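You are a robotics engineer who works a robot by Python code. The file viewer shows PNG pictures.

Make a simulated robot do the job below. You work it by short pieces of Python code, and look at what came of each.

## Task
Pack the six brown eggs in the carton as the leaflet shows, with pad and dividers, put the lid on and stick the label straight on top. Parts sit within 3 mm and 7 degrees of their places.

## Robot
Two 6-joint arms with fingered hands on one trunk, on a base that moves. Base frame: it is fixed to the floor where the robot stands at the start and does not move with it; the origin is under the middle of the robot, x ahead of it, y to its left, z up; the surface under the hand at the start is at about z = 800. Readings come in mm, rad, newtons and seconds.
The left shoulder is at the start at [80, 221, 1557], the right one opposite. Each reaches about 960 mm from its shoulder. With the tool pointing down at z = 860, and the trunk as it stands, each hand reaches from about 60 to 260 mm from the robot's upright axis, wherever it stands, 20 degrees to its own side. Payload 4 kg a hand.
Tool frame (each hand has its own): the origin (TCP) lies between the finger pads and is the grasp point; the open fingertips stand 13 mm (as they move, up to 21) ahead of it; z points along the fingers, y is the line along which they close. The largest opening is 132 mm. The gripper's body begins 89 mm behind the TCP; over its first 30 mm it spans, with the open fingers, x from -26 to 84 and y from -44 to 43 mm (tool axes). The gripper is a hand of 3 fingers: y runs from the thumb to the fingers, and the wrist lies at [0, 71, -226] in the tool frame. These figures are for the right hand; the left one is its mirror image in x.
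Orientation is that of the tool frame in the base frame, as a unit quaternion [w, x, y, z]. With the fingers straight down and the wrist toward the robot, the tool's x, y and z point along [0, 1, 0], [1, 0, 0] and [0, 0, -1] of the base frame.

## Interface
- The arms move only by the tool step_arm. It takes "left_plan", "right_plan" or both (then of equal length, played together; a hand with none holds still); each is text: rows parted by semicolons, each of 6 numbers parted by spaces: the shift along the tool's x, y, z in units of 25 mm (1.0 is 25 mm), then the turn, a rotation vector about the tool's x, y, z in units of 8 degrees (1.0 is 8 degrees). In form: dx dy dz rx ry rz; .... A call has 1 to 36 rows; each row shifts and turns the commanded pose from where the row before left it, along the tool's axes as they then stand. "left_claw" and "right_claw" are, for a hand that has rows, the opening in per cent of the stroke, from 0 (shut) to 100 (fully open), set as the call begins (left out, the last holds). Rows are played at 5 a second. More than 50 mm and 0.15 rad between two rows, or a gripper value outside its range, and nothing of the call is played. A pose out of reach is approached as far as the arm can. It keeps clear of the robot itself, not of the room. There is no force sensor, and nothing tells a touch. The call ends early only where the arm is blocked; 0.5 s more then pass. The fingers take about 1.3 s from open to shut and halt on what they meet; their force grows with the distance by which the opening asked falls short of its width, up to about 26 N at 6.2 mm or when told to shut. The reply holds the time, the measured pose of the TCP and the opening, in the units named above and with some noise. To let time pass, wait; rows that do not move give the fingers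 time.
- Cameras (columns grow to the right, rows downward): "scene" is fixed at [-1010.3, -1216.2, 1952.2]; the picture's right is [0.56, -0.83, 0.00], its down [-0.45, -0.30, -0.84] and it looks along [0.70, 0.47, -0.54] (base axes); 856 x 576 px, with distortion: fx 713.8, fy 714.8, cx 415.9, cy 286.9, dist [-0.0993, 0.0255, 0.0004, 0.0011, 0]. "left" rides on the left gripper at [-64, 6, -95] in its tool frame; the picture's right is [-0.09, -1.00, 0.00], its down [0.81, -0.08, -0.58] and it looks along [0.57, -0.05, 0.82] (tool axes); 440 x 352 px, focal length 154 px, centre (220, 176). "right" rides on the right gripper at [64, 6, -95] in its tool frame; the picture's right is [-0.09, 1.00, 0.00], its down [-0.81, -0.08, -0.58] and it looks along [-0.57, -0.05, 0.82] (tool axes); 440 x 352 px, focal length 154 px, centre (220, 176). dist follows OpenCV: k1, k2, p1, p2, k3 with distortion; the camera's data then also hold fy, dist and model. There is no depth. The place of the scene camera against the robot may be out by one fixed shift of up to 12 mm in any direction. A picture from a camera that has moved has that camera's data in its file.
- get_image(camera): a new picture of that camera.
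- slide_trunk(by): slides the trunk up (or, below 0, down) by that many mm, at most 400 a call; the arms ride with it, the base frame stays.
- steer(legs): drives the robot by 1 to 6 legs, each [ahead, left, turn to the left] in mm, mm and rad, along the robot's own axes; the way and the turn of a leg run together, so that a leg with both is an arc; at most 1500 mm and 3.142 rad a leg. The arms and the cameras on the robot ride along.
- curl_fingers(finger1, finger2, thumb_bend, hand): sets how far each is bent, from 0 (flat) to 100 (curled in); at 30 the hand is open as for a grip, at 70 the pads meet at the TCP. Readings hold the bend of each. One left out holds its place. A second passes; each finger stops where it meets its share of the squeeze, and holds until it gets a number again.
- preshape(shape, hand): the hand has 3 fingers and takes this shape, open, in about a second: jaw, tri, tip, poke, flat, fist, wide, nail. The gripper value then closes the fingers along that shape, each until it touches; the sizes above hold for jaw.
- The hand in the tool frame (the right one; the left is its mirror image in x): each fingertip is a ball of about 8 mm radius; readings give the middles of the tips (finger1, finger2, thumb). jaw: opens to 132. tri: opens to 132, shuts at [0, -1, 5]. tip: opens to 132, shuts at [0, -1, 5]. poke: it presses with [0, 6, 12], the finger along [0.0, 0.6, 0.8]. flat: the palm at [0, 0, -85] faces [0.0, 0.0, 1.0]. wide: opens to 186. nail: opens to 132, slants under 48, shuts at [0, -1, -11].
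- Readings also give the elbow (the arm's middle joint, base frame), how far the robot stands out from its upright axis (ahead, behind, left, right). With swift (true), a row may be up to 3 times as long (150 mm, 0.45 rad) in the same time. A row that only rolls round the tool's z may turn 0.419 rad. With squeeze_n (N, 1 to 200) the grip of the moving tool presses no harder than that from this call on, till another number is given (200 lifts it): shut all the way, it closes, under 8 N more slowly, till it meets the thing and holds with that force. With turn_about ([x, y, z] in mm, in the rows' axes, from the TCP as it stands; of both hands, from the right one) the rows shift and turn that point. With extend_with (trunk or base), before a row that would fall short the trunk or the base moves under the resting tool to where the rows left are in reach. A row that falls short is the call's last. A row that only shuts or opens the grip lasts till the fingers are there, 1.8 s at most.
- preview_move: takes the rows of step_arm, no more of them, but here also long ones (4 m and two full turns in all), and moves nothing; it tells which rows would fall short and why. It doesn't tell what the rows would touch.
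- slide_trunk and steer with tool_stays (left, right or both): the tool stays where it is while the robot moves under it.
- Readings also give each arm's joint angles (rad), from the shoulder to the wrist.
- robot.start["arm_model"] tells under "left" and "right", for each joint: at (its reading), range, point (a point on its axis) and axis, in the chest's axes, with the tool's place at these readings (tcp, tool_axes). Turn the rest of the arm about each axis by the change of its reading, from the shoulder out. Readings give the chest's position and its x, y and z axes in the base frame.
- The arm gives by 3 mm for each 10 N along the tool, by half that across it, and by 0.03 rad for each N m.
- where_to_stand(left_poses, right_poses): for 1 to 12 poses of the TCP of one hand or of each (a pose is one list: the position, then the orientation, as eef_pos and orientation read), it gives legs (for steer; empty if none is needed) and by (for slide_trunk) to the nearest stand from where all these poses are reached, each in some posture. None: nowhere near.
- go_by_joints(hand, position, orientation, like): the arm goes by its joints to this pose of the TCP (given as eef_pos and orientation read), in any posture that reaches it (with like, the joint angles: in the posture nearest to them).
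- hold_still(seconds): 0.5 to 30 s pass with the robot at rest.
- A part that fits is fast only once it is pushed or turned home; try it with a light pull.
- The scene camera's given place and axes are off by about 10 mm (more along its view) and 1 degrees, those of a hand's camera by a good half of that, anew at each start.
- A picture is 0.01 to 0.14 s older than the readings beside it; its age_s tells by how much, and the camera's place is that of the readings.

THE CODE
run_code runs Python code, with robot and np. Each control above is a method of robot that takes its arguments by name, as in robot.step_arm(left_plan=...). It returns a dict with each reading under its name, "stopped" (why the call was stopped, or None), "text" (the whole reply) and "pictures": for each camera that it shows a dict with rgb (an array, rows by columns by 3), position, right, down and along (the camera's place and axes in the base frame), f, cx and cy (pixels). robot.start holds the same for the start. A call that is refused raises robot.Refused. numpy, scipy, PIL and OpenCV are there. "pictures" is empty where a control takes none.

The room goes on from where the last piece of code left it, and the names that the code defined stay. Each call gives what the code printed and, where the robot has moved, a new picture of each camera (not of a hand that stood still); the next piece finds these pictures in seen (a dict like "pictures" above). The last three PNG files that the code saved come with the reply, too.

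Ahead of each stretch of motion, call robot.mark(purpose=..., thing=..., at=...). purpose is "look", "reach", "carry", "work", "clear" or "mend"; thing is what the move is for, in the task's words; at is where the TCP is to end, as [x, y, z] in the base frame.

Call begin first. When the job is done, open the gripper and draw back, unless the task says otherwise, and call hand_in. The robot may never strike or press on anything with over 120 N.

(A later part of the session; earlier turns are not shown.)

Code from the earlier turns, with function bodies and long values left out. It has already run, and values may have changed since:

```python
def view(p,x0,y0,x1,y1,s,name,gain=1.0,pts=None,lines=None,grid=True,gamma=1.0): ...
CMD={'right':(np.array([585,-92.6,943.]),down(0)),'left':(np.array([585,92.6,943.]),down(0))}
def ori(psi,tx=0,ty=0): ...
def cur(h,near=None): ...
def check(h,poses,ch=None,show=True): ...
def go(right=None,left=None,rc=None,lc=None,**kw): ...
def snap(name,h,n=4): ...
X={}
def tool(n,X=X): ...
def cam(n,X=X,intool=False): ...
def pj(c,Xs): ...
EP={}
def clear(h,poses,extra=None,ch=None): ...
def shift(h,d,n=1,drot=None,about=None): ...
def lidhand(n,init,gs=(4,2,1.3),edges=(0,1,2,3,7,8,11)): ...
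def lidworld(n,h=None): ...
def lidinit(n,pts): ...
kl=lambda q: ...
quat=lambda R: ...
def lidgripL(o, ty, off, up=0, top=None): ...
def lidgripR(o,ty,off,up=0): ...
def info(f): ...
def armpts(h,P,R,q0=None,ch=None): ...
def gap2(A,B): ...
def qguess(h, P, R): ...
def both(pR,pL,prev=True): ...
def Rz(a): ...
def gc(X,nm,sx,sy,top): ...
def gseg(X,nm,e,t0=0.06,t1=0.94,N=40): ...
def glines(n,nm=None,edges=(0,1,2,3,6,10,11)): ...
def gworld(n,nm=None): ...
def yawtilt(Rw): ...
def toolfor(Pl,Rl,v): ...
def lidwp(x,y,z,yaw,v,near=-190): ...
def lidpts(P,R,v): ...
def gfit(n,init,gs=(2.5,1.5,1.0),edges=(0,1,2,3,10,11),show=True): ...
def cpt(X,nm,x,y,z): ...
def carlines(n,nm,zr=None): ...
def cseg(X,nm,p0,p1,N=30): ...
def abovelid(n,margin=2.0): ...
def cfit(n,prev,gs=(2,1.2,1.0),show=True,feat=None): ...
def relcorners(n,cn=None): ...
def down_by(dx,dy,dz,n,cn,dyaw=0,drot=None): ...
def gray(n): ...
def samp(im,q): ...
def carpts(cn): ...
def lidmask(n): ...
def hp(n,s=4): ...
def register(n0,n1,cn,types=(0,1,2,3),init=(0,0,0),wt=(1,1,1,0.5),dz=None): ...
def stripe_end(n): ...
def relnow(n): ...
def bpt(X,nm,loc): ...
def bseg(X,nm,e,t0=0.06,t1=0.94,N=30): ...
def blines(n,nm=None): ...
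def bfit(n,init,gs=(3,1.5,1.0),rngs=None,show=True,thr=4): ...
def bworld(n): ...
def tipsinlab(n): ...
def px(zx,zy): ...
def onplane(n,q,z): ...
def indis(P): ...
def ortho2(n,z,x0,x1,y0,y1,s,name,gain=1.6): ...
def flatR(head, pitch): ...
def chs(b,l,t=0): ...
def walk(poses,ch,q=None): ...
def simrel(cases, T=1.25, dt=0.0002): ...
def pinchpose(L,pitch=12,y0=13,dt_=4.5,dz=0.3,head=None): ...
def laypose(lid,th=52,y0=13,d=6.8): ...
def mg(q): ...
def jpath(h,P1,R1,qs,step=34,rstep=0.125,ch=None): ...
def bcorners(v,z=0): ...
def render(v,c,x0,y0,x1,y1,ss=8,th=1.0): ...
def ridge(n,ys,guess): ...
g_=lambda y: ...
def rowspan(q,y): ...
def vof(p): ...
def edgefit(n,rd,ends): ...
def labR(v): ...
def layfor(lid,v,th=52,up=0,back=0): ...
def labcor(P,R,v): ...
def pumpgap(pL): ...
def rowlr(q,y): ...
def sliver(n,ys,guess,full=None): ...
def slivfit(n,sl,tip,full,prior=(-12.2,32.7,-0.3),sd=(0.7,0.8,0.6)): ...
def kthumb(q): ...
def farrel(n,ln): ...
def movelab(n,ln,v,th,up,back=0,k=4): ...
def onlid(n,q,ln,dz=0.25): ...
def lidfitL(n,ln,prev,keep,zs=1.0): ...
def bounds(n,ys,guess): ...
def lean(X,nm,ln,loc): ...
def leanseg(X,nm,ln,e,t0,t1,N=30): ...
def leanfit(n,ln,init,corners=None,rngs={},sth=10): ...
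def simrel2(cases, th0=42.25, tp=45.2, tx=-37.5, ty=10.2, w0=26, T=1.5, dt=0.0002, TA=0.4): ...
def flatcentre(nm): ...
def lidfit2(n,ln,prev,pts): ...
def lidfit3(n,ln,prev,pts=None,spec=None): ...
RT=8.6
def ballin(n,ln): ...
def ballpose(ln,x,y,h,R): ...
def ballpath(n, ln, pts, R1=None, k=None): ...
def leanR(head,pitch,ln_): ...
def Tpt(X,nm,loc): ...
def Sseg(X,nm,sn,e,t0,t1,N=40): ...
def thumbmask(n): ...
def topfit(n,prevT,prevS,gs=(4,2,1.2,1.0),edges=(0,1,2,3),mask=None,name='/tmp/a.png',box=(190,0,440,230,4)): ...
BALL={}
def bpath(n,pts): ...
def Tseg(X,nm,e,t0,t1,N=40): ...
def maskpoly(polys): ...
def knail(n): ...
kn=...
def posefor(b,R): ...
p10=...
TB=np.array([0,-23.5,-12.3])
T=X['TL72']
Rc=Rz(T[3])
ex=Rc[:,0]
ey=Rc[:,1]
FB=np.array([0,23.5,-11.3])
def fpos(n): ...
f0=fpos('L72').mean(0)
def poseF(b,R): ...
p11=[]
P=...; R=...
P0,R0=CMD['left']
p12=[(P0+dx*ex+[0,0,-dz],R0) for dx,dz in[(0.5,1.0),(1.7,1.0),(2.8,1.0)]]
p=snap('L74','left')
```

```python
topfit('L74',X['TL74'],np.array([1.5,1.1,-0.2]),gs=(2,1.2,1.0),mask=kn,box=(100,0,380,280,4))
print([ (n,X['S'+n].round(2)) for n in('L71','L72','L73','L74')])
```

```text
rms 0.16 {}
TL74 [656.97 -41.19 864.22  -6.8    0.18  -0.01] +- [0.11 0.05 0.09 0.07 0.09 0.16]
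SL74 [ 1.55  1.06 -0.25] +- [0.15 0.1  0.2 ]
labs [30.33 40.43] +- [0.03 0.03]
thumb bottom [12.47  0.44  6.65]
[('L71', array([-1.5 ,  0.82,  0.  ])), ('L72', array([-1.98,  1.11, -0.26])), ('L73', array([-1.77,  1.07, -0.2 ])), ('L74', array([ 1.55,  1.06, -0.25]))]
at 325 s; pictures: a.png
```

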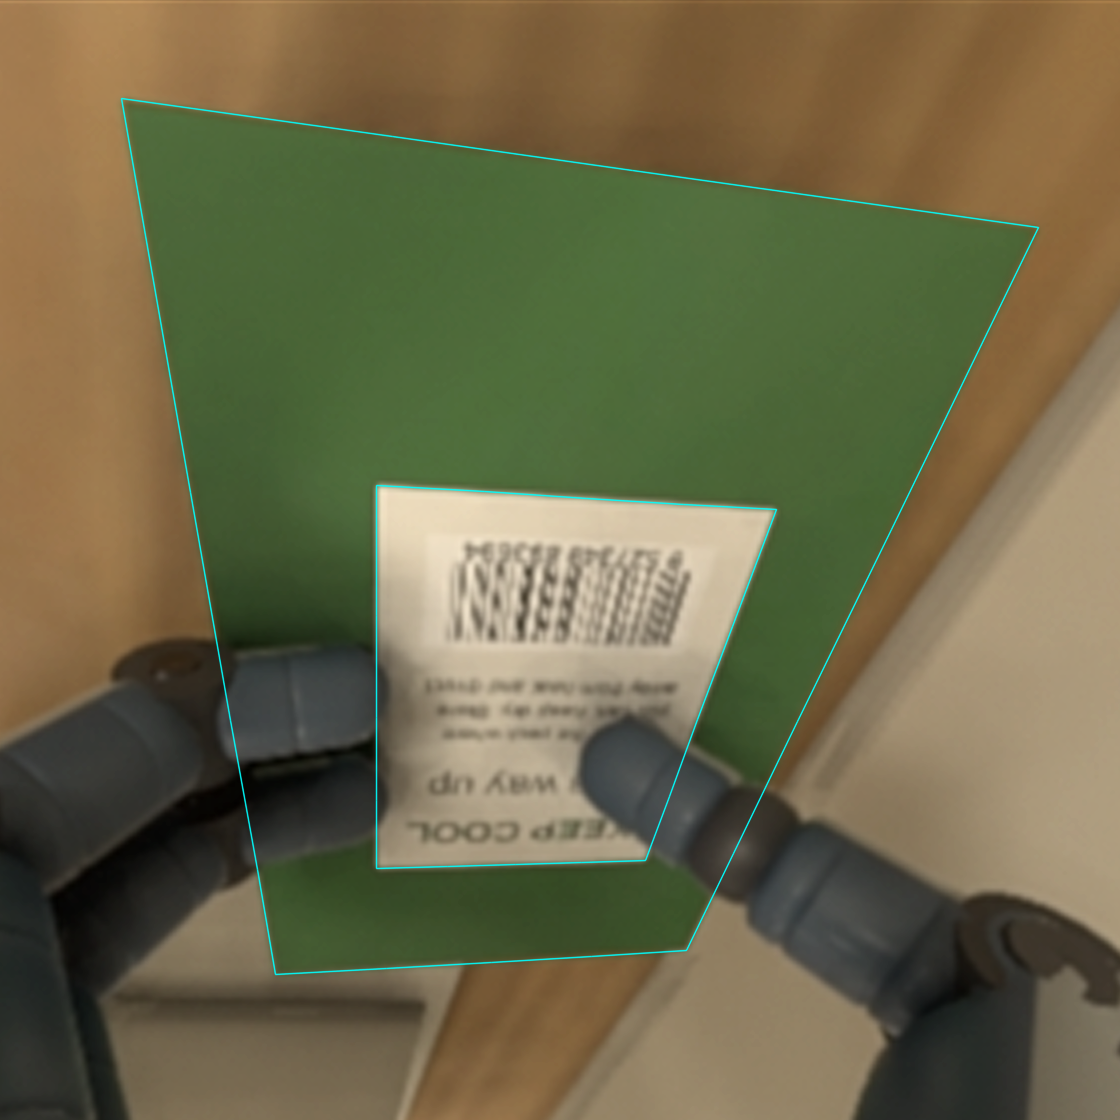

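```python
P0,R0=CMD['left']; T=X['TL74']; Rc=Rz(T[3]); ex=Rc[:,0]; ey=Rc[:,1]
b0=BALL['L74']+[0,0,RT]-[0,0,1.0]   # where the command puts the thumb, preload taken out
p13=[]
for b,tx in[((9.5,0.5,15),7),((7.5,0.8,17),4),((7.5,1.4,18),0),((7.5,1.8,17),-4),((6.5,1.8,14.3),-6),((5.2,1.3,12.2),-6),((3.8,0.8,10),-6)]:
    R=ori(-186.7,tx,0); P=P0+R0@TB+Rc@(np.array(b,float)-b0)-R@TB; p13.append((P,R))
    print((((P+R@FB)-(P0+R0@TB))@Rc+b0).round(1),end=' ')
check('left',p13); clear('left',p13)
robot.mark(purpose='work',thing='label',at=[round(float(v),1) for v in p13[-1][0]])
r=go(left=p13)
p=snap('L75','left')
topfit('L75',X['TL74'],X['SL74'],gs=(3,2,1.2,1.0),mask=kn,box=(100,0,380,280,4))
print(fpos('L75').round(1),p['tips'])
```

```text
[-37.    0.4   8.3] [-39.3   0.7  12.7] [-39.5   1.3  17. ] [-39.5   1.7  19.3] [-40.3   1.7  18.2] [-41.6   1.2  16.1] [-43.    0.7  13.9] left 7 0.32/6 0.29/6 0.26/6 0.24/6 0.23/6 0.24/6 0.24/6 [-0.2   0.53  0.    1.13 -0.21 -1.1  -2.76]
leaflet gap [73, 74, 74, 74, 72, 71, 70] wall gap 67.0
left t 327.3 meas [638.1 -37.9 865.1] [173.5   -5.85   0.01] | meas-cmd [1.66 0.13 0.48] [-0.02 -0.15  0.21] | w 32.4 bend [65.0, 66.0, 48.0] q [-0.201, 0.515, 0.0, 1.162, -0.213, -1.115, -2.756] chest [-46.2, 22.9, 1407.9] stopped None
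rms 0.17 {}
TL75 [656.43 -40.98 863.65  -6.81   0.16   0.  ] +- [0.12 0.05 0.08 0.07 0.08 0.17]
SL75 [ 1.8   1.32 -0.11] +- [0.12 0.09 0.16]
labs [30.33 40.42] +- [0.03 0.03]
thumb bottom [5.49 0.8  2.98]
[[-41.4  12.5  15.4]
 [-41.3 -11.5  15.3]] [[-12.1  23.2 -10.3]
 [ 11.4  23.2 -10.2]
 [ -0.1 -24.5 -13.1]]
at 327 s; pictures: scene, left, a.png
```

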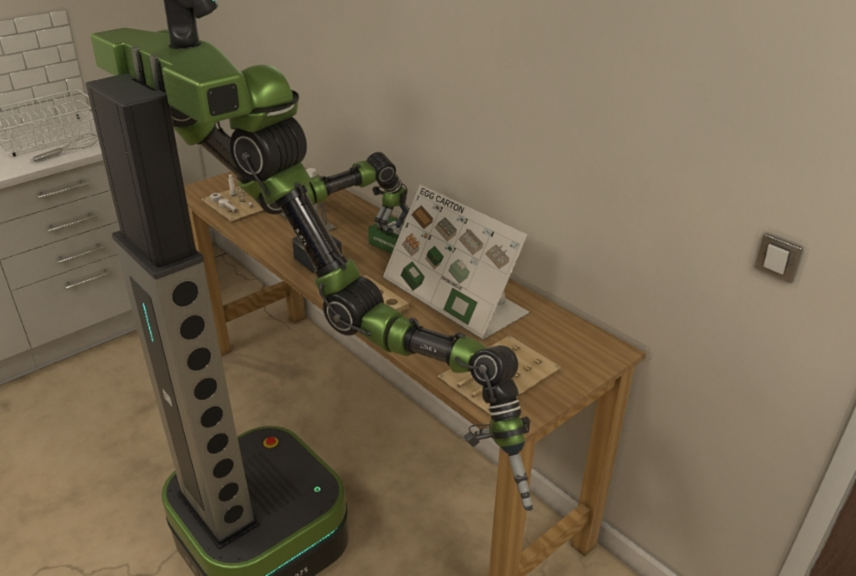

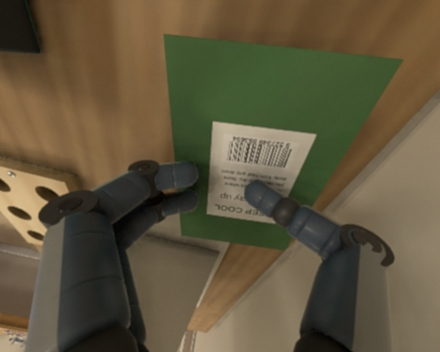

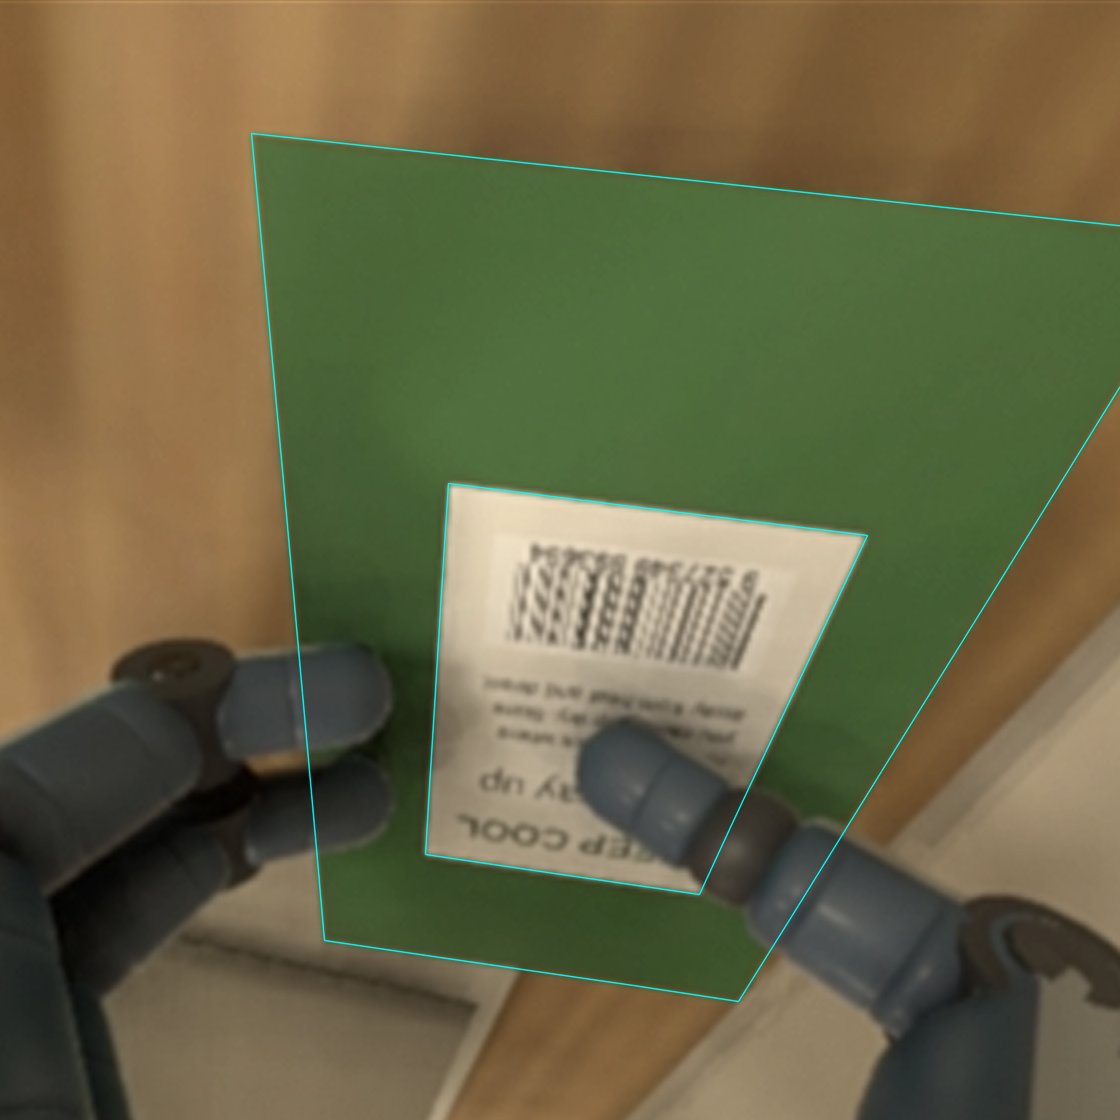

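```python
P0,R0=CMD['left']; T=X['TL75']; Rc=Rz(T[3]); ex=Rc[:,0]; ey=Rc[:,1]
b0=BALL['L75']+[0,0,RT]-[0.8,0,0.4]
p14=[]
for b,tx in[((4.2,0.8,15),-6),((12,1,20),-7),((27,1.2,21),-8),((37,1.3,18),-8),((39,1.3,13),-8),((38,1.3,9.3),-8),((36.3,1.3,9),-8),((35,1.3,9),-8)]:
    R=ori(-186.7,tx,0); P=P0+R0@TB+Rc@(np.array(b,float)-b0)-R@TB; p14.append((P,R))
check('left',p14); clear('left',p14)
robot.mark(purpose='work',thing='label',at=[round(float(v),1) for v in p14[-1][0]])
r=go(left=p14)
p=snap('L76','left')
topfit('L76',X['TL75'],X['SL75'],gs=(3,2,1.2,1.0),mask=kn,box=(100,0,380,280,4))
print(fpos('L76').round(1),p['tips'])
```

```text
left 8 0.24/6 0.23/6 0.22/6 0.23/6 0.23/6 0.23/6 0.23/6 0.23/6 [-0.18  0.66  0.    0.91 -0.19 -1.04 -2.77]
leaflet gap [72, 71, 69, 67, 66, 65, 65, 65] wall gap 34.0
left t 329.3 meas [667.3 -42.1 865.5] [173.41  -7.54   0.19] | meas-cmd [ 1.03 -1.    2.2 ] [-0.24 -0.43  0.13] | w 32.1 bend [65.0, 66.0, 48.0] q [-0.178, 0.635, 0.0, 0.965, -0.192, -1.061, -2.77] chest [-46.1, 22.8, 1407.9] stopped None
rms 0.18 {}
TL76 [655.87 -41.38 863.87  -6.89   0.15   0.  ] +- [0.12 0.05 0.08 0.07 0.07 0.18]
SL76 [ 1.83  1.28 -0.07] +- [0.13 0.09 0.16]
labs [30.33 40.43] +- [0.03 0.03]
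thumb bottom [36.41  1.17  2.32]
[[-10.4  12.9  16. ]
 [-10.3 -11.1  16.1]] [[-12.1  23.2 -10.3]
 [ 11.4  23.2 -10.2]
 [  0.1 -25.5 -12.2]]
at 329 s; pictures: scene, left, a.png
```

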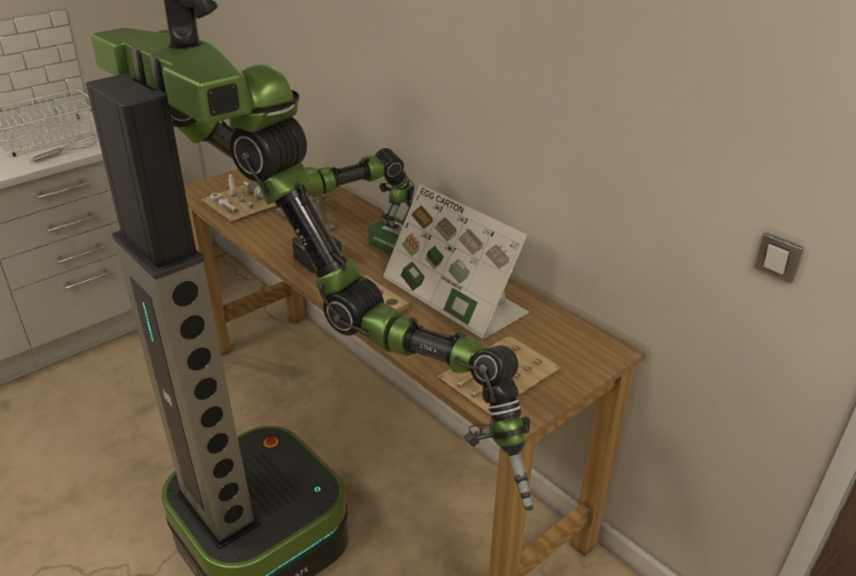

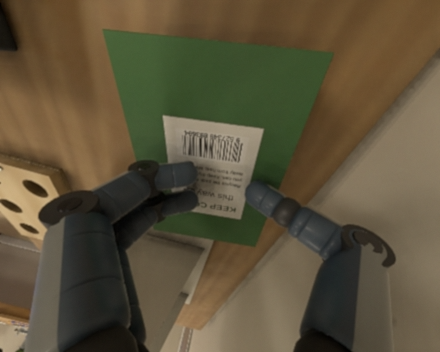

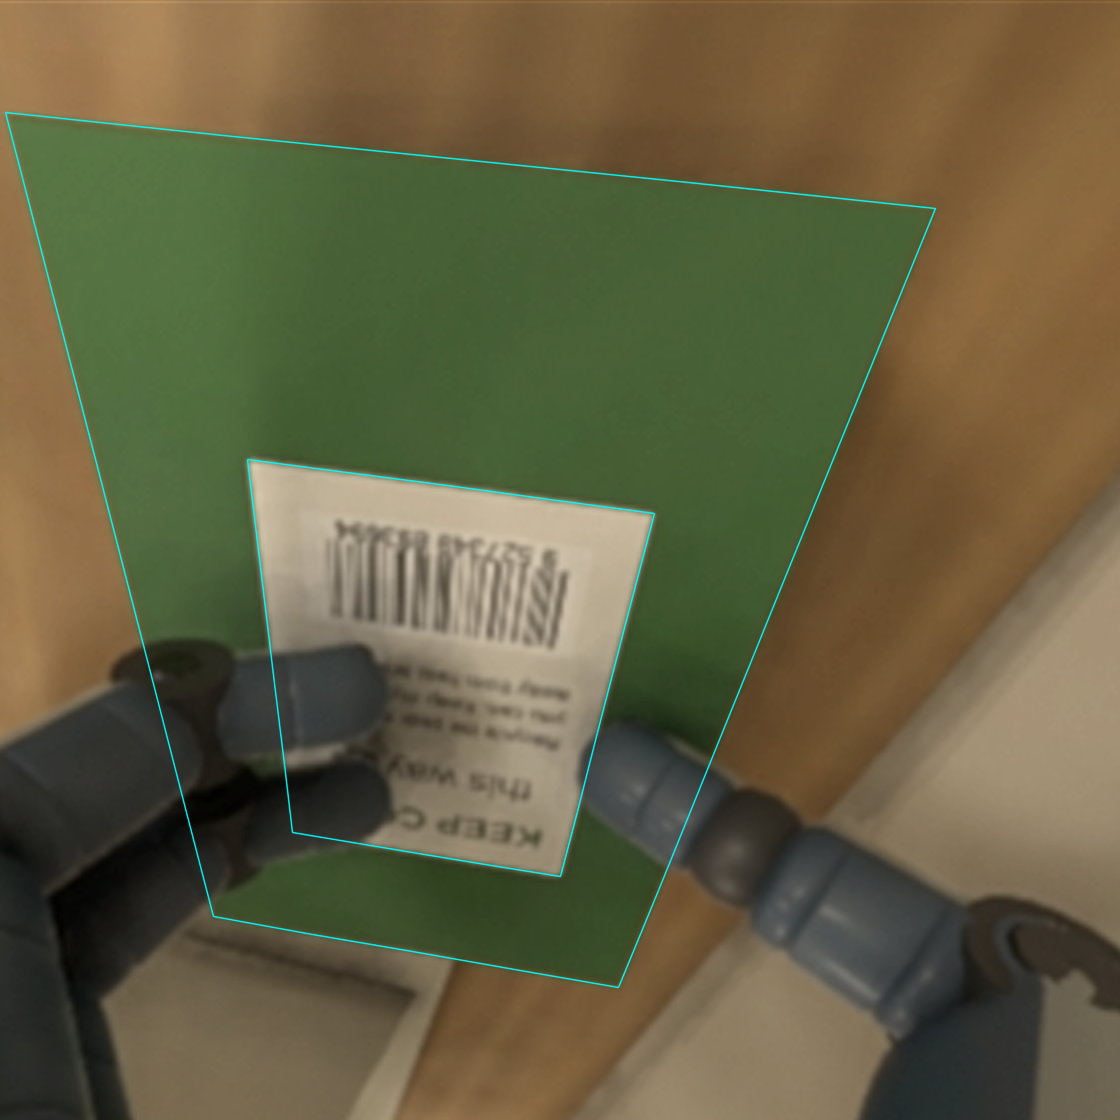

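```python
d=-3.7*ex
robot.mark(purpose='work',thing='label',at=[round(float(v),1) for v in CMD['left'][0]+d])
r=go(left=shift('left',d,4))
p=snap('L77','left')
topfit('L77',X['TL76'],X['SL76']-[1,0,0],gs=(3,2,1.2,1.0),mask=kn,box=(100,0,380,280,4))
```

```text
left t 330.5 meas [664.4 -41.3 866.9] [173.41  -7.38   0.18] | meas-cmd [ 1.81 -0.64  3.6 ] [-0.25 -0.59  0.13] | w 32.5 bend [65.0, 66.0, 48.0] q [-0.18, 0.623, 0.0, 0.988, -0.194, -1.07, -2.77] chest [-46.2, 22.9, 1407.9] stopped None
rms 0.16 {}
TL77 [655.1  -41.2  864.08  -6.89   0.19   0.01] +- [0.12 0.05 0.08 0.07 0.07 0.18]
SL77 [ 1.84  1.29 -0.04] +- [0.14 0.09 0.18]
labs [30.33 40.43] +- [0.03 0.03]
thumb bottom [34.09  1.19  3.57]
at 331 s; pictures: scene, a.png
```

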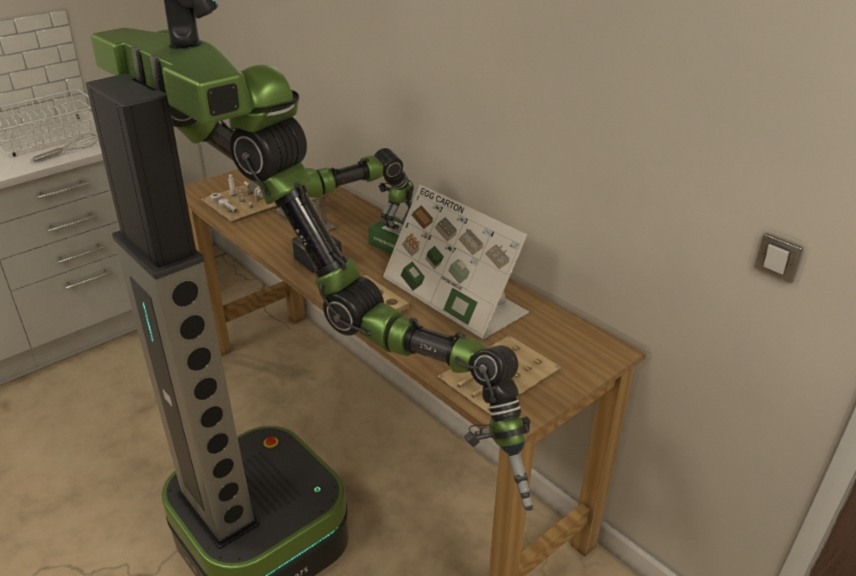

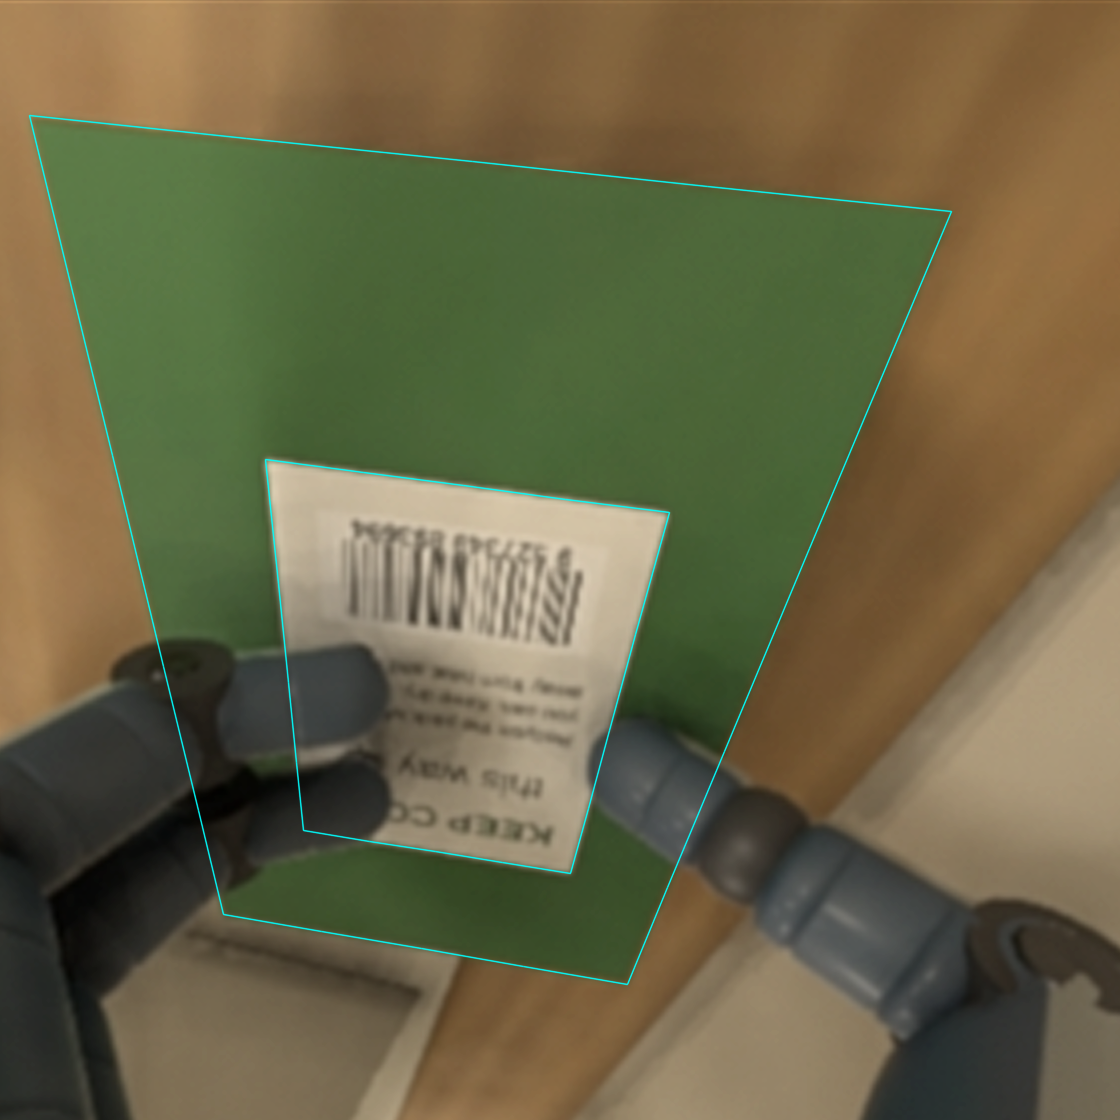

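```python
d=np.array([0,0,1.5])+0.3*ex
robot.mark(purpose='work',thing='label',at=[round(float(v),1) for v in CMD['left'][0]+d])
r=go(left=shift('left',d,3))
p=snap('L78','left')
topfit('L78',X['TL77'],X['SL77']-[1,0,0],gs=(3,2,1.2,1.0),mask=kn,box=(100,0,380,280,4))
```

```text
left t 331.6 meas [664.  -41.2 866.8] [173.41  -7.38   0.18] | meas-cmd [ 1.11 -0.51  2.  ] [-0.25 -0.59  0.13] | w 31.2 bend [65.0, 66.0, 48.0] q [-0.178, 0.623, 0.0, 0.988, -0.192, -1.072, -2.772] chest [-46.1, 22.6, 1407.8] stopped None
rms 0.18 {}
TL78 [654.71 -40.59 864.5   -6.89   0.17  -0.02] +- [0.12 0.05 0.08 0.07 0.07 0.18]
SL78 [ 1.81  1.3  -0.06] +- [0.14 0.09 0.18]
labs [30.33 40.43] +- [0.03 0.03]
thumb bottom [33.68  1.09  3.5 ]
at 332 s; pictures: scene, a.png
```

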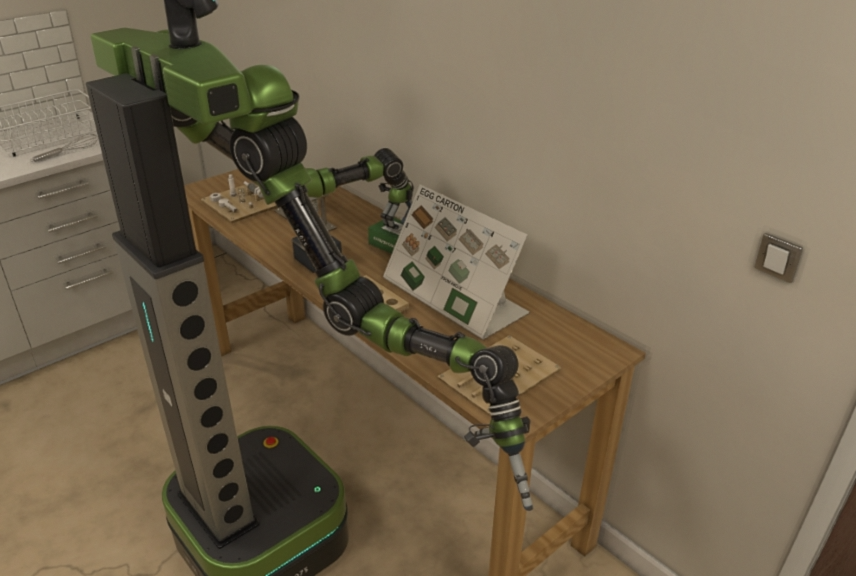

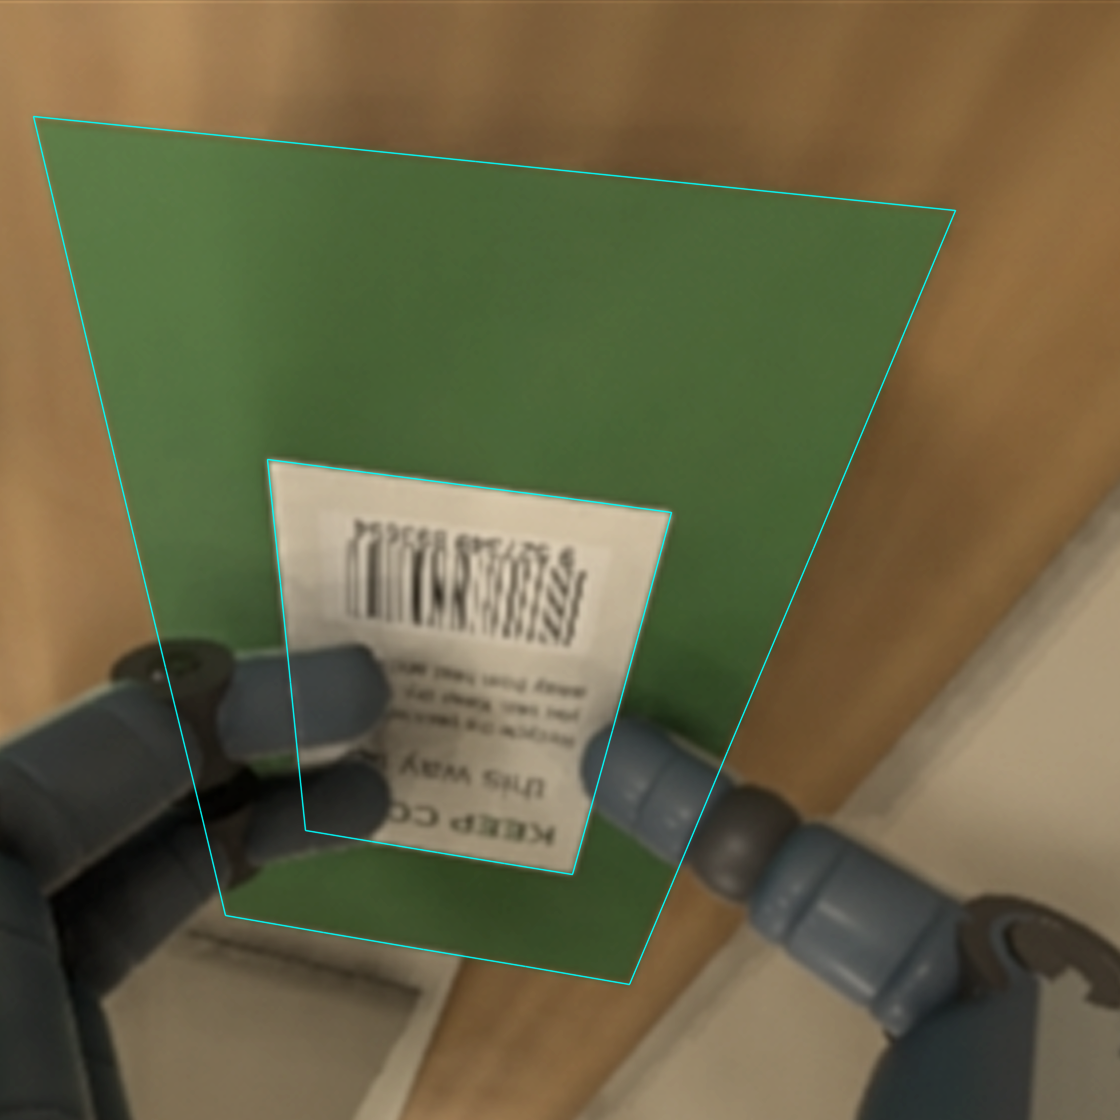

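```python
d=np.array([0,0,0.4])-2.0*ex
robot.mark(purpose='work',thing='label',at=[round(float(v),1) for v in CMD['left'][0]+d])
r=go(left=shift('left',d,3))
p=snap('L79','left')
topfit('L79',X['TL78'],X['SL78']-[1,0,0],gs=(3,2,1.2,1.0),mask=kn,box=(100,0,380,280,4))
```

```text
left t 332.4 meas [662.4 -41.3 867.1] [173.4   -7.62   0.28] | meas-cmd [ 1.5  -0.84  1.9 ] [-0.32 -0.35  0.14] | w 32.8 bend [65.0, 66.0, 48.0] q [-0.18, 0.618, 0.0, 0.998, -0.192, -1.079, -2.77] chest [-45.8, 22.8, 1407.8] stopped None
rms 0.14 {}
TL79 [655.11 -41.22 864.82  -6.87   0.2   -0.04] +- [0.12 0.05 0.07 0.07 0.07 0.18]
SL79 [ 1.75  1.31 -0.05] +- [0.14 0.09 0.18]
labs [30.33 40.43] +- [0.03 0.03]
thumb bottom [32.    1.36  2.96]
at 332 s; pictures: scene, a.png
```

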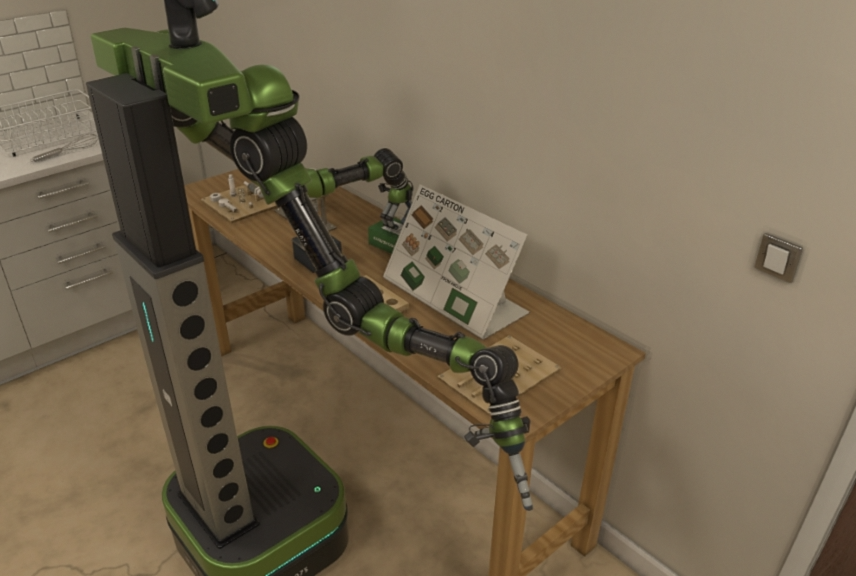

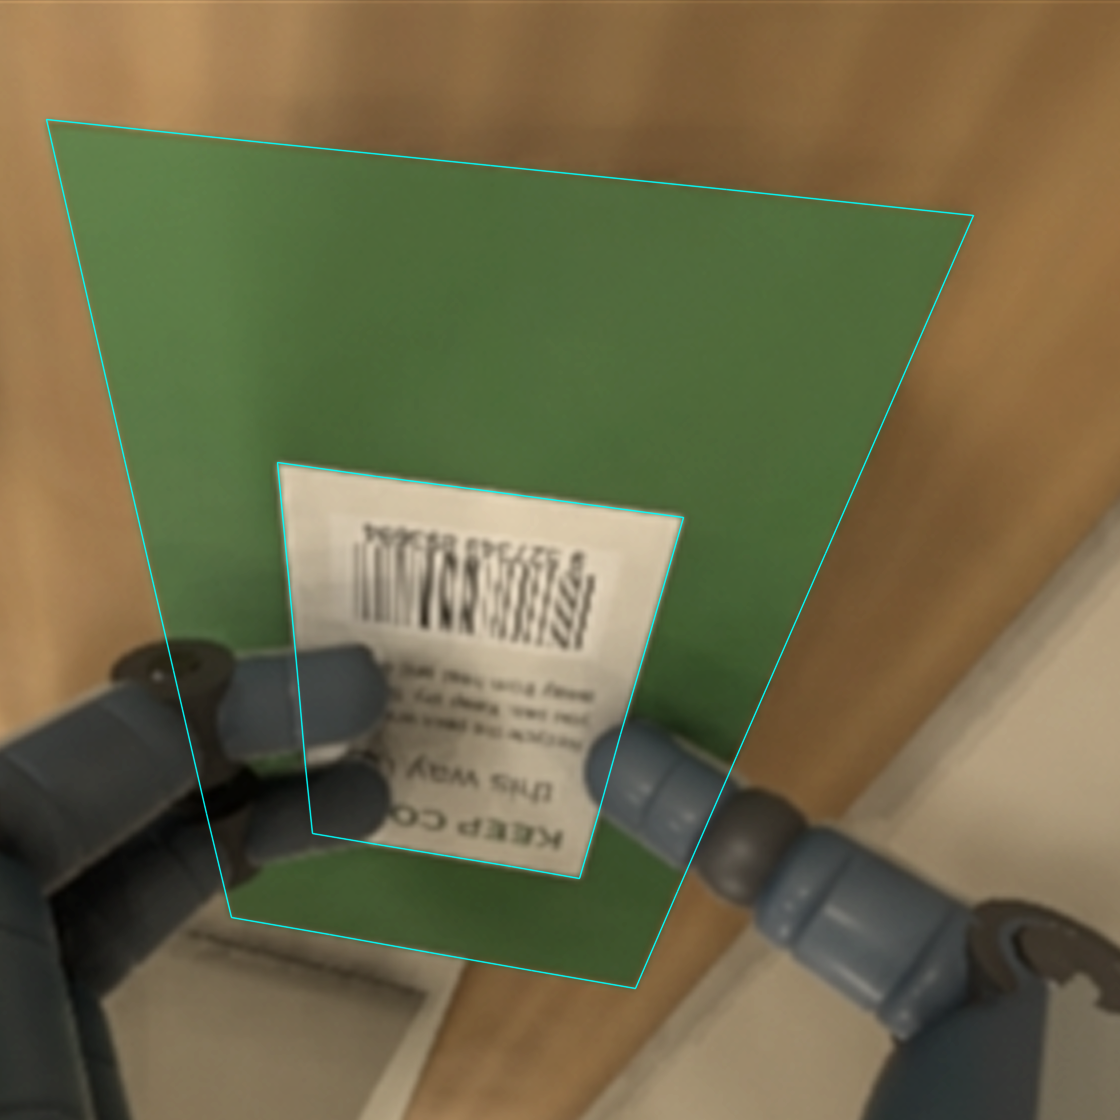

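```python
d=np.array([0,0,0.2])-1.2*ex
robot.mark(purpose='work',thing='label',at=[round(float(v),1) for v in CMD['left'][0]+d])
r=go(left=shift('left',d,2))
p=snap('L80','left')
topfit('L80',X['TL79'],X['SL79']-[0.7,0,0],gs=(3,2,1.2,1.0),mask=kn,box=(100,0,380,280,4))
```

```text
left t 333.3 meas [660.3 -40.  866.9] [173.41  -7.54   0.19] | meas-cmd [0.59 0.31 1.5 ] [-0.24 -0.43  0.13] | w 32.3 bend [65.0, 66.0, 48.0] q [-0.18, 0.609, 0.0, 1.014, -0.19, -1.084, -2.772] chest [-45.7, 22.7, 1407.8] stopped None
rms 0.16 {}
TL80 [653.03 -40.66 864.16  -6.66   0.17  -0.04] +- [0.12 0.05 0.07 0.07 0.07 0.18]
SL80 [ 1.71  1.29 -0.05] +- [0.15 0.09 0.19]
labs [30.33 40.43] +- [0.03 0.03]
thumb bottom [31.59  1.35  3.29]
at 333 s; pictures: scene, a.png
```

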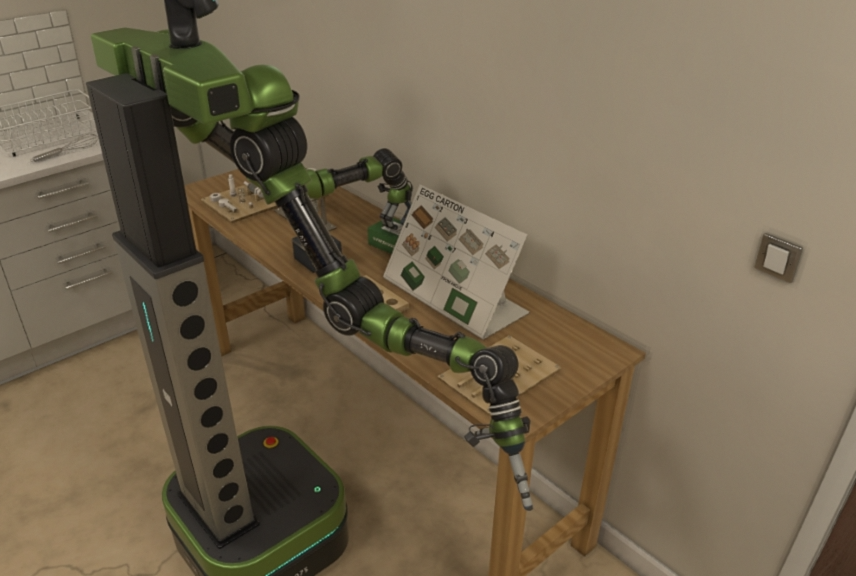

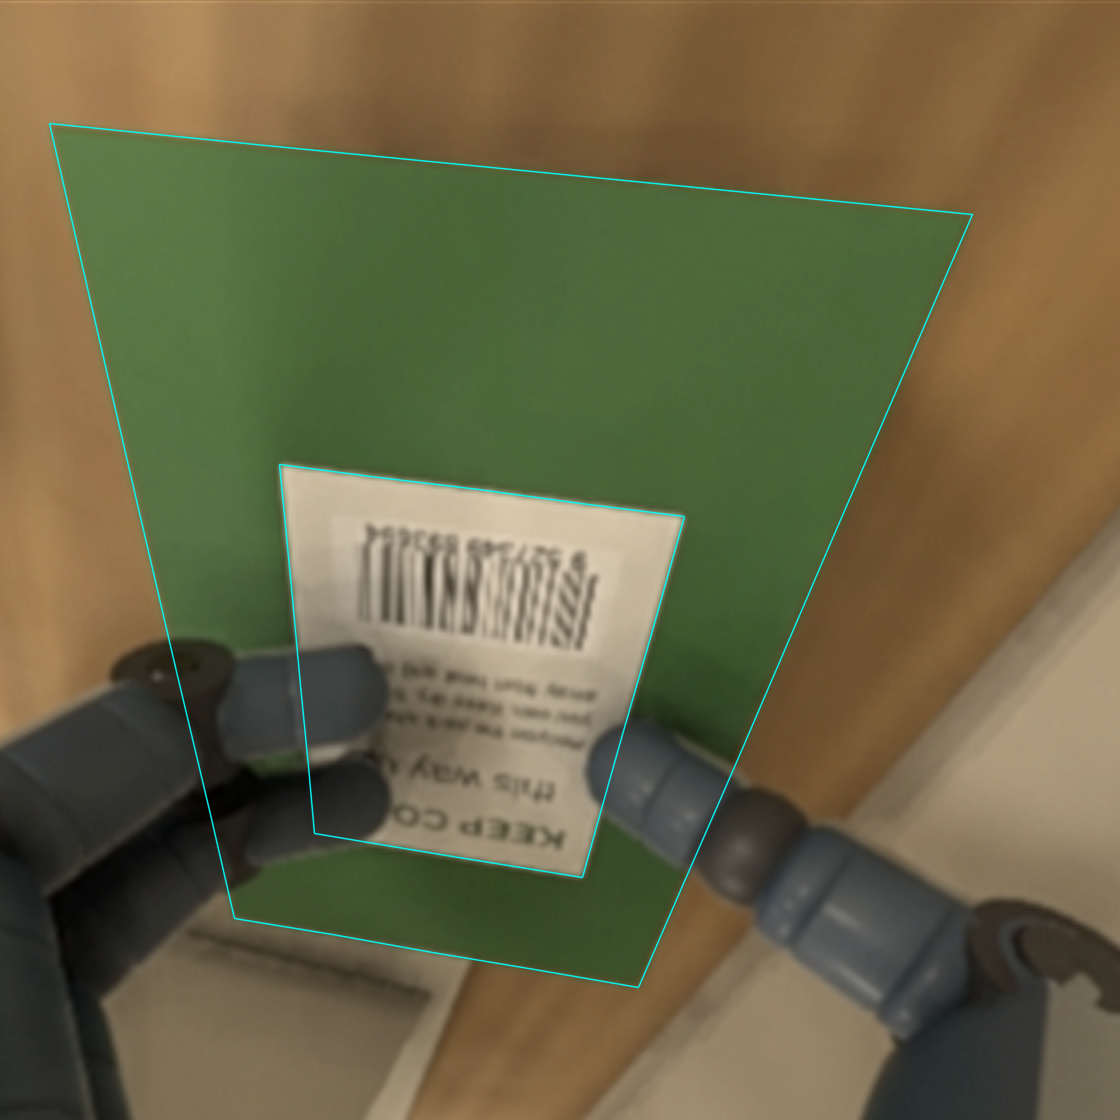

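```python
print({k:np.round(X[k],2) for k in X if not k[0] in 'dTS' and len(np.atleast_1d(X[k]))<=6 and any(s in k.lower() for s in('lid','car','box','cd','fl'))})
# homography check with a pixel bias for the bright/dark edges
from scipy.optimize import least_squares
def homcheck(n,hl=0.6):
    c=cam(n,X); T,S='T'+n,'S'+n
    def res(v):
        Y=dict(X); Y[T]=v[:6]; Y[S]=v[6:9]; Y['labs']=np.array([30.,40.]); Y['lidd']=X['lidd'].copy(); Y['lidd'][:2]=v[11:13]; out=[]
        for kind,b in(('L',v[9]),('S',v[10])):
            cen=pj(c,Tpt(Y,T,np.array([[0,0,0.]])))[0]
            for e in range(4):
                key='%s_%s%d@%s'%(T,kind,e,n)
                if key not in EP: continue
                q=pj(c,Tseg(Y,T,e,0.3,0.7,2) if kind=='L' else Sseg(Y,T,S,e,0.3,0.7,2))
                t=(q[1]-q[0])/np.linalg.norm(q[1]-q[0]); nn=np.array([-t[1],t[0]]); nn*=np.sign((q[0]-cen)@nn)
                d=(EP[key]-q[0])@nn-b; out+=list(d/0.3*min(1,(8/len(d))**.5))
        out+=[(v[4]-0.18)/0.5,v[5]/0.5,v[9]/0.5,(v[2]-864.3)/1.0]
        return np.array(out)
    v0=np.r_[X[T],X[S],0,0.4,X['lidd'][:2]]
    s=least_squares(res,v0,loss='soft_l1'); v=s.x
    print(n,'label',v[6:9].round(2),'dist',np.hypot(*v[6:8]).round(2),'bias px',v[9:11].round(2),'lid half',v[11:13].round(2),'tilt',v[4:6].round(2),'rms',np.sqrt(np.mean(s.fun**2)).round(2))
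for n in('L75','L76','L77','L78','L79','L80'): homcheck(n)
```

```text
{'shelfleg': array([ -793.28, -2013.14,   -28.71]), 'cFL': array([721.27,  25.08, 827.76]), 'car': array([661.82, -44.37, 829.3 ,  -6.25]), 'card': array([50.08, 74.19,  2.93]), 'cardep': array([25.85, 24.17]), 'car2': array([666.75, -46.19, 829.3 ,  -5.64]), 'car3': array([667.62, -45.79, 829.3 ,  -5.74]), 'car4': array([667.17, -46.3 , 829.29,  -5.7 ]), 'car5': array([667.76, -45.72, 829.3 ,  -5.68]), 'car6': array([667.29, -45.84, 829.3 ,  -5.73]), 'car7': array([666.72, -45.35, 829.29,  -5.67]), 'car8': array([666.06, -45.62, 829.29,  -5.7 ]), 'car9': array([666.65, -45.75, 829.29,  -5.81]), 'carA': array([666.17, -45.91, 829.3 ,  -5.81]), 'carB': array([666.79, -46.35, 829.3 ,  -5.69]), 'carC': array([666.9 , -45.66, 829.29,  -5.8 ]), 'carD': array([666.57, -46.17, 829.3 ,  -6.29]), 'carE': array([666.57, -45.91, 829.3 ,  -6.1 ]), 'carF': array([666.17, -45.81, 829.3 ,  -6.13]), 'carG': array([665.34, -46.14, 829.29,  -6.02]), 'carH': array([665.89, -45.15, 829.29,  -6.04]), 'carI': array([666.32, -45.69, 829.29,  -5.99]), 'carM': array([665.93, -45.7 , 829.29,  -6.04]), 'carN': array([667.42, -45.27, 829.3 ,  -5.93]), 'carO': array([666.79, -45.68, 829.3 ,  -5.93]), 'carP': array([666.63, -45.92, 829.3 ,  -5.94]), 'carQ': array([668.13, -45.97, 829.3 ,  -5.94]), 'carR': array([668.19, -45.96, 829.3 ,  -5.96]), 'carS': array([667.3 , -46.71, 829.3 ,  -6.05]), 'carT': array([667.01, -46.42, 829.3 ,  -6.04]), 'carU': array([667.  , -46.58, 829.29,  -6.04]), 'carV': array([666.74, -46.5 , 829.3 ,  -6.09]), 'carW': array([666.97, -46.97, 829.3 ,  -6.08]), 'carX': array([666.54, -46.61, 829.3 ,  -6.15]), 'carY': array([666.67, -46.93, 829.3 ,  -6.24]), 'car56': array([665.81, -46.55, 829.3 ,  -6.28]),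 'car57': array([666.19, -46.38, 829.29,  -6.39]), 'car58': array([666.3 , -46.59, 829.3 ,  -6.25]), 'car59': array([666.65, -46.2 , 829.28,  -6.07]), 'car61': array([666.89, -46.18, 829.28,  -6.27]), 'car62': array([666.16, -46.52, 829.3 ,  -6.21]), 'car63': array([664.15, -44.94, 829.3 ,  -5.96]), 'car63b': array([663.32, -45.02, 829.34,  -6.7 ]), 'car65': array([664.66, -45.26, 829.29,  -6.61]), 'car66': array([665.3 , -45.64, 829.27,  -6.59]), 'car67': array([664.98, -45.12, 829.26,  -6.65]), 'car69': array([664.21, -45.25, 829.26,  -6.66]), 'car70': array([664.3 , -45.6 , 829.26,  -6.83]), 'car71': array([664.51, -45.08, 829.26,  -6.87]), 'car73': array([664.67, -45.98, 829.27,  -6.82]), 'car74': array([663.82, -45.9 , 829.26,  -6.68]), 'car75': array([664.44, -46.  , 829.26,  -6.92]), 'lid': array([ 270.84, -364.11,  862.  ,  -15.69]), 'lidd': array([53.63, 78.06, 61.88]), 'car77': array([664.3 , -45.  , 829.26,  -6.87]), 'car78': array([664.51, -45.16, 829.27,  -6.94]), 'car79': array([664.55, -45.48, 829.27,  -6.57]), 'lid2': array([ 273.41, -363.58,  861.92,  -15.86]), 'lid3': array([666.03, -43.62, 864.77,  -6.31]), 'lid4': array([664.73, -43.85, 864.43,  -6.49]), 'lid5': array([665.48, -44.96, 864.11,  -6.38]), 'lid6': array([664.06, -44.6 , 864.69,  -6.39]), 'lid7': array([664.06, -44.92, 864.69,  -6.45]), 'lid8': array([664.05, -44.25, 863.49,  -6.36]), 'lid9': array([666.05, -44.47, 863.3 ,  -6.45]), 'lidA': array([665.7 , -44.83, 864.02,  -6.55])}
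L75 label [ 1.78  1.25 -0.13] dist 2.18 bias px [-0.03  0.13] lid half [53.33 77.4 ] tilt [0.09 0.04] rms 0.22
L76 label [ 1.82  1.36 -0.08] dist 2.27 bias px [-0.16  0.28] lid half [53.53 77.78] tilt [0.11 0.04] rms 0.2
L77 label [ 1.83  1.42 -0.05] dist 2.32 bias px [-0.17  0.37] lid half [53.66 77.96] tilt [0.15 0.05] rms 0.2
L78 label [ 1.82  1.46 -0.07] dist 2.34 bias px [-0.1   0.54] lid half [53.82 78.2 ] tilt [ 0.15 -0.  ] rms 0.19
L79 label [ 1.75  1.57 -0.08] dist 2.36 bias px [-0.15  0.69] lid half [54.01 78.52] tilt [ 0.2  -0.02] rms 0.17
L80 label [ 1.72  1.48 -0.05] dist 2.27 bias px [-0.2   0.44] lid half [53.74 78.11] tilt [ 0.14 -0.03] rms 0.2
at 333 s; pictures: none, as the robot has not moved
```

```python
P0,R0=CMD['left']; T=X['TL80']; Rc=Rz(T[3]); ex=Rc[:,0]; ey=Rc[:,1]
p15=[(P0+dx*ex+dy*ey+[0,0,dz],R0) for dx,dy,dz in[(3,0,0),(5.5,0,2),(5,0,8),(-4,0,13),(-16,0.5,13),(-22,1,10),(-24,1,7)]]
check('left',p15); clear('left',p15)
robot.mark(purpose='reach',thing='label',at=[round(float(v),1) for v in p15[-1][0]])
r=go(left=p15)
p=snap('L81','left')
topfit('L81',X['TL80'],X['SL80'],gs=(3,2,1.2,1.0),mask=kn,box=(100,0,380,280,4)); homcheck('L81'); print(fpos('L81').round(1))
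```

```text
left 7 0.23/6 0.23/6 0.22/6 0.22/6 0.22/6 0.22/6 0.23/6 [-0.19  0.54  0.    1.13 -0.19 -1.15 -2.78]
leaflet gap [65, 66, 68, 70, 72, 73, 72] wall gap 39.0
left t 335.2 meas [636.5 -37.5 871.9] [173.33  -7.79   0.13] | meas-cmd [ 0.51 -0.96 -0.5 ] [-0.15 -0.19  0.04] | w 31.7 bend [65.0, 66.0, 48.0] q [-0.192, 0.531, 0.0, 1.157, -0.19, -1.155, -2.773] chest [-45.8, 22.8, 1407.8] stopped None
rms 0.18 {}
TL81 [652.34 -40.64 864.56  -6.63   0.21   0.  ] +- [0.12 0.05 0.08 0.07 0.09 0.18]
SL81 [ 1.83  1.33 -0.06] +- [0.13 0.09 0.17]
labs [30.34 40.43] +- [0.03 0.03]
thumb bottom [7.93 2.09 7.86]
L81 label [ 1.86  1.5  -0.03] dist 2.39 bias px [-0.14  0.51] lid half [53.79 78.18] tilt [0.19 0.01] rms 0.19
[[-38.8  14.   21.8]
 [-38.8 -10.   21.9]]
at 335 s; pictures: scene, left, a.png
```

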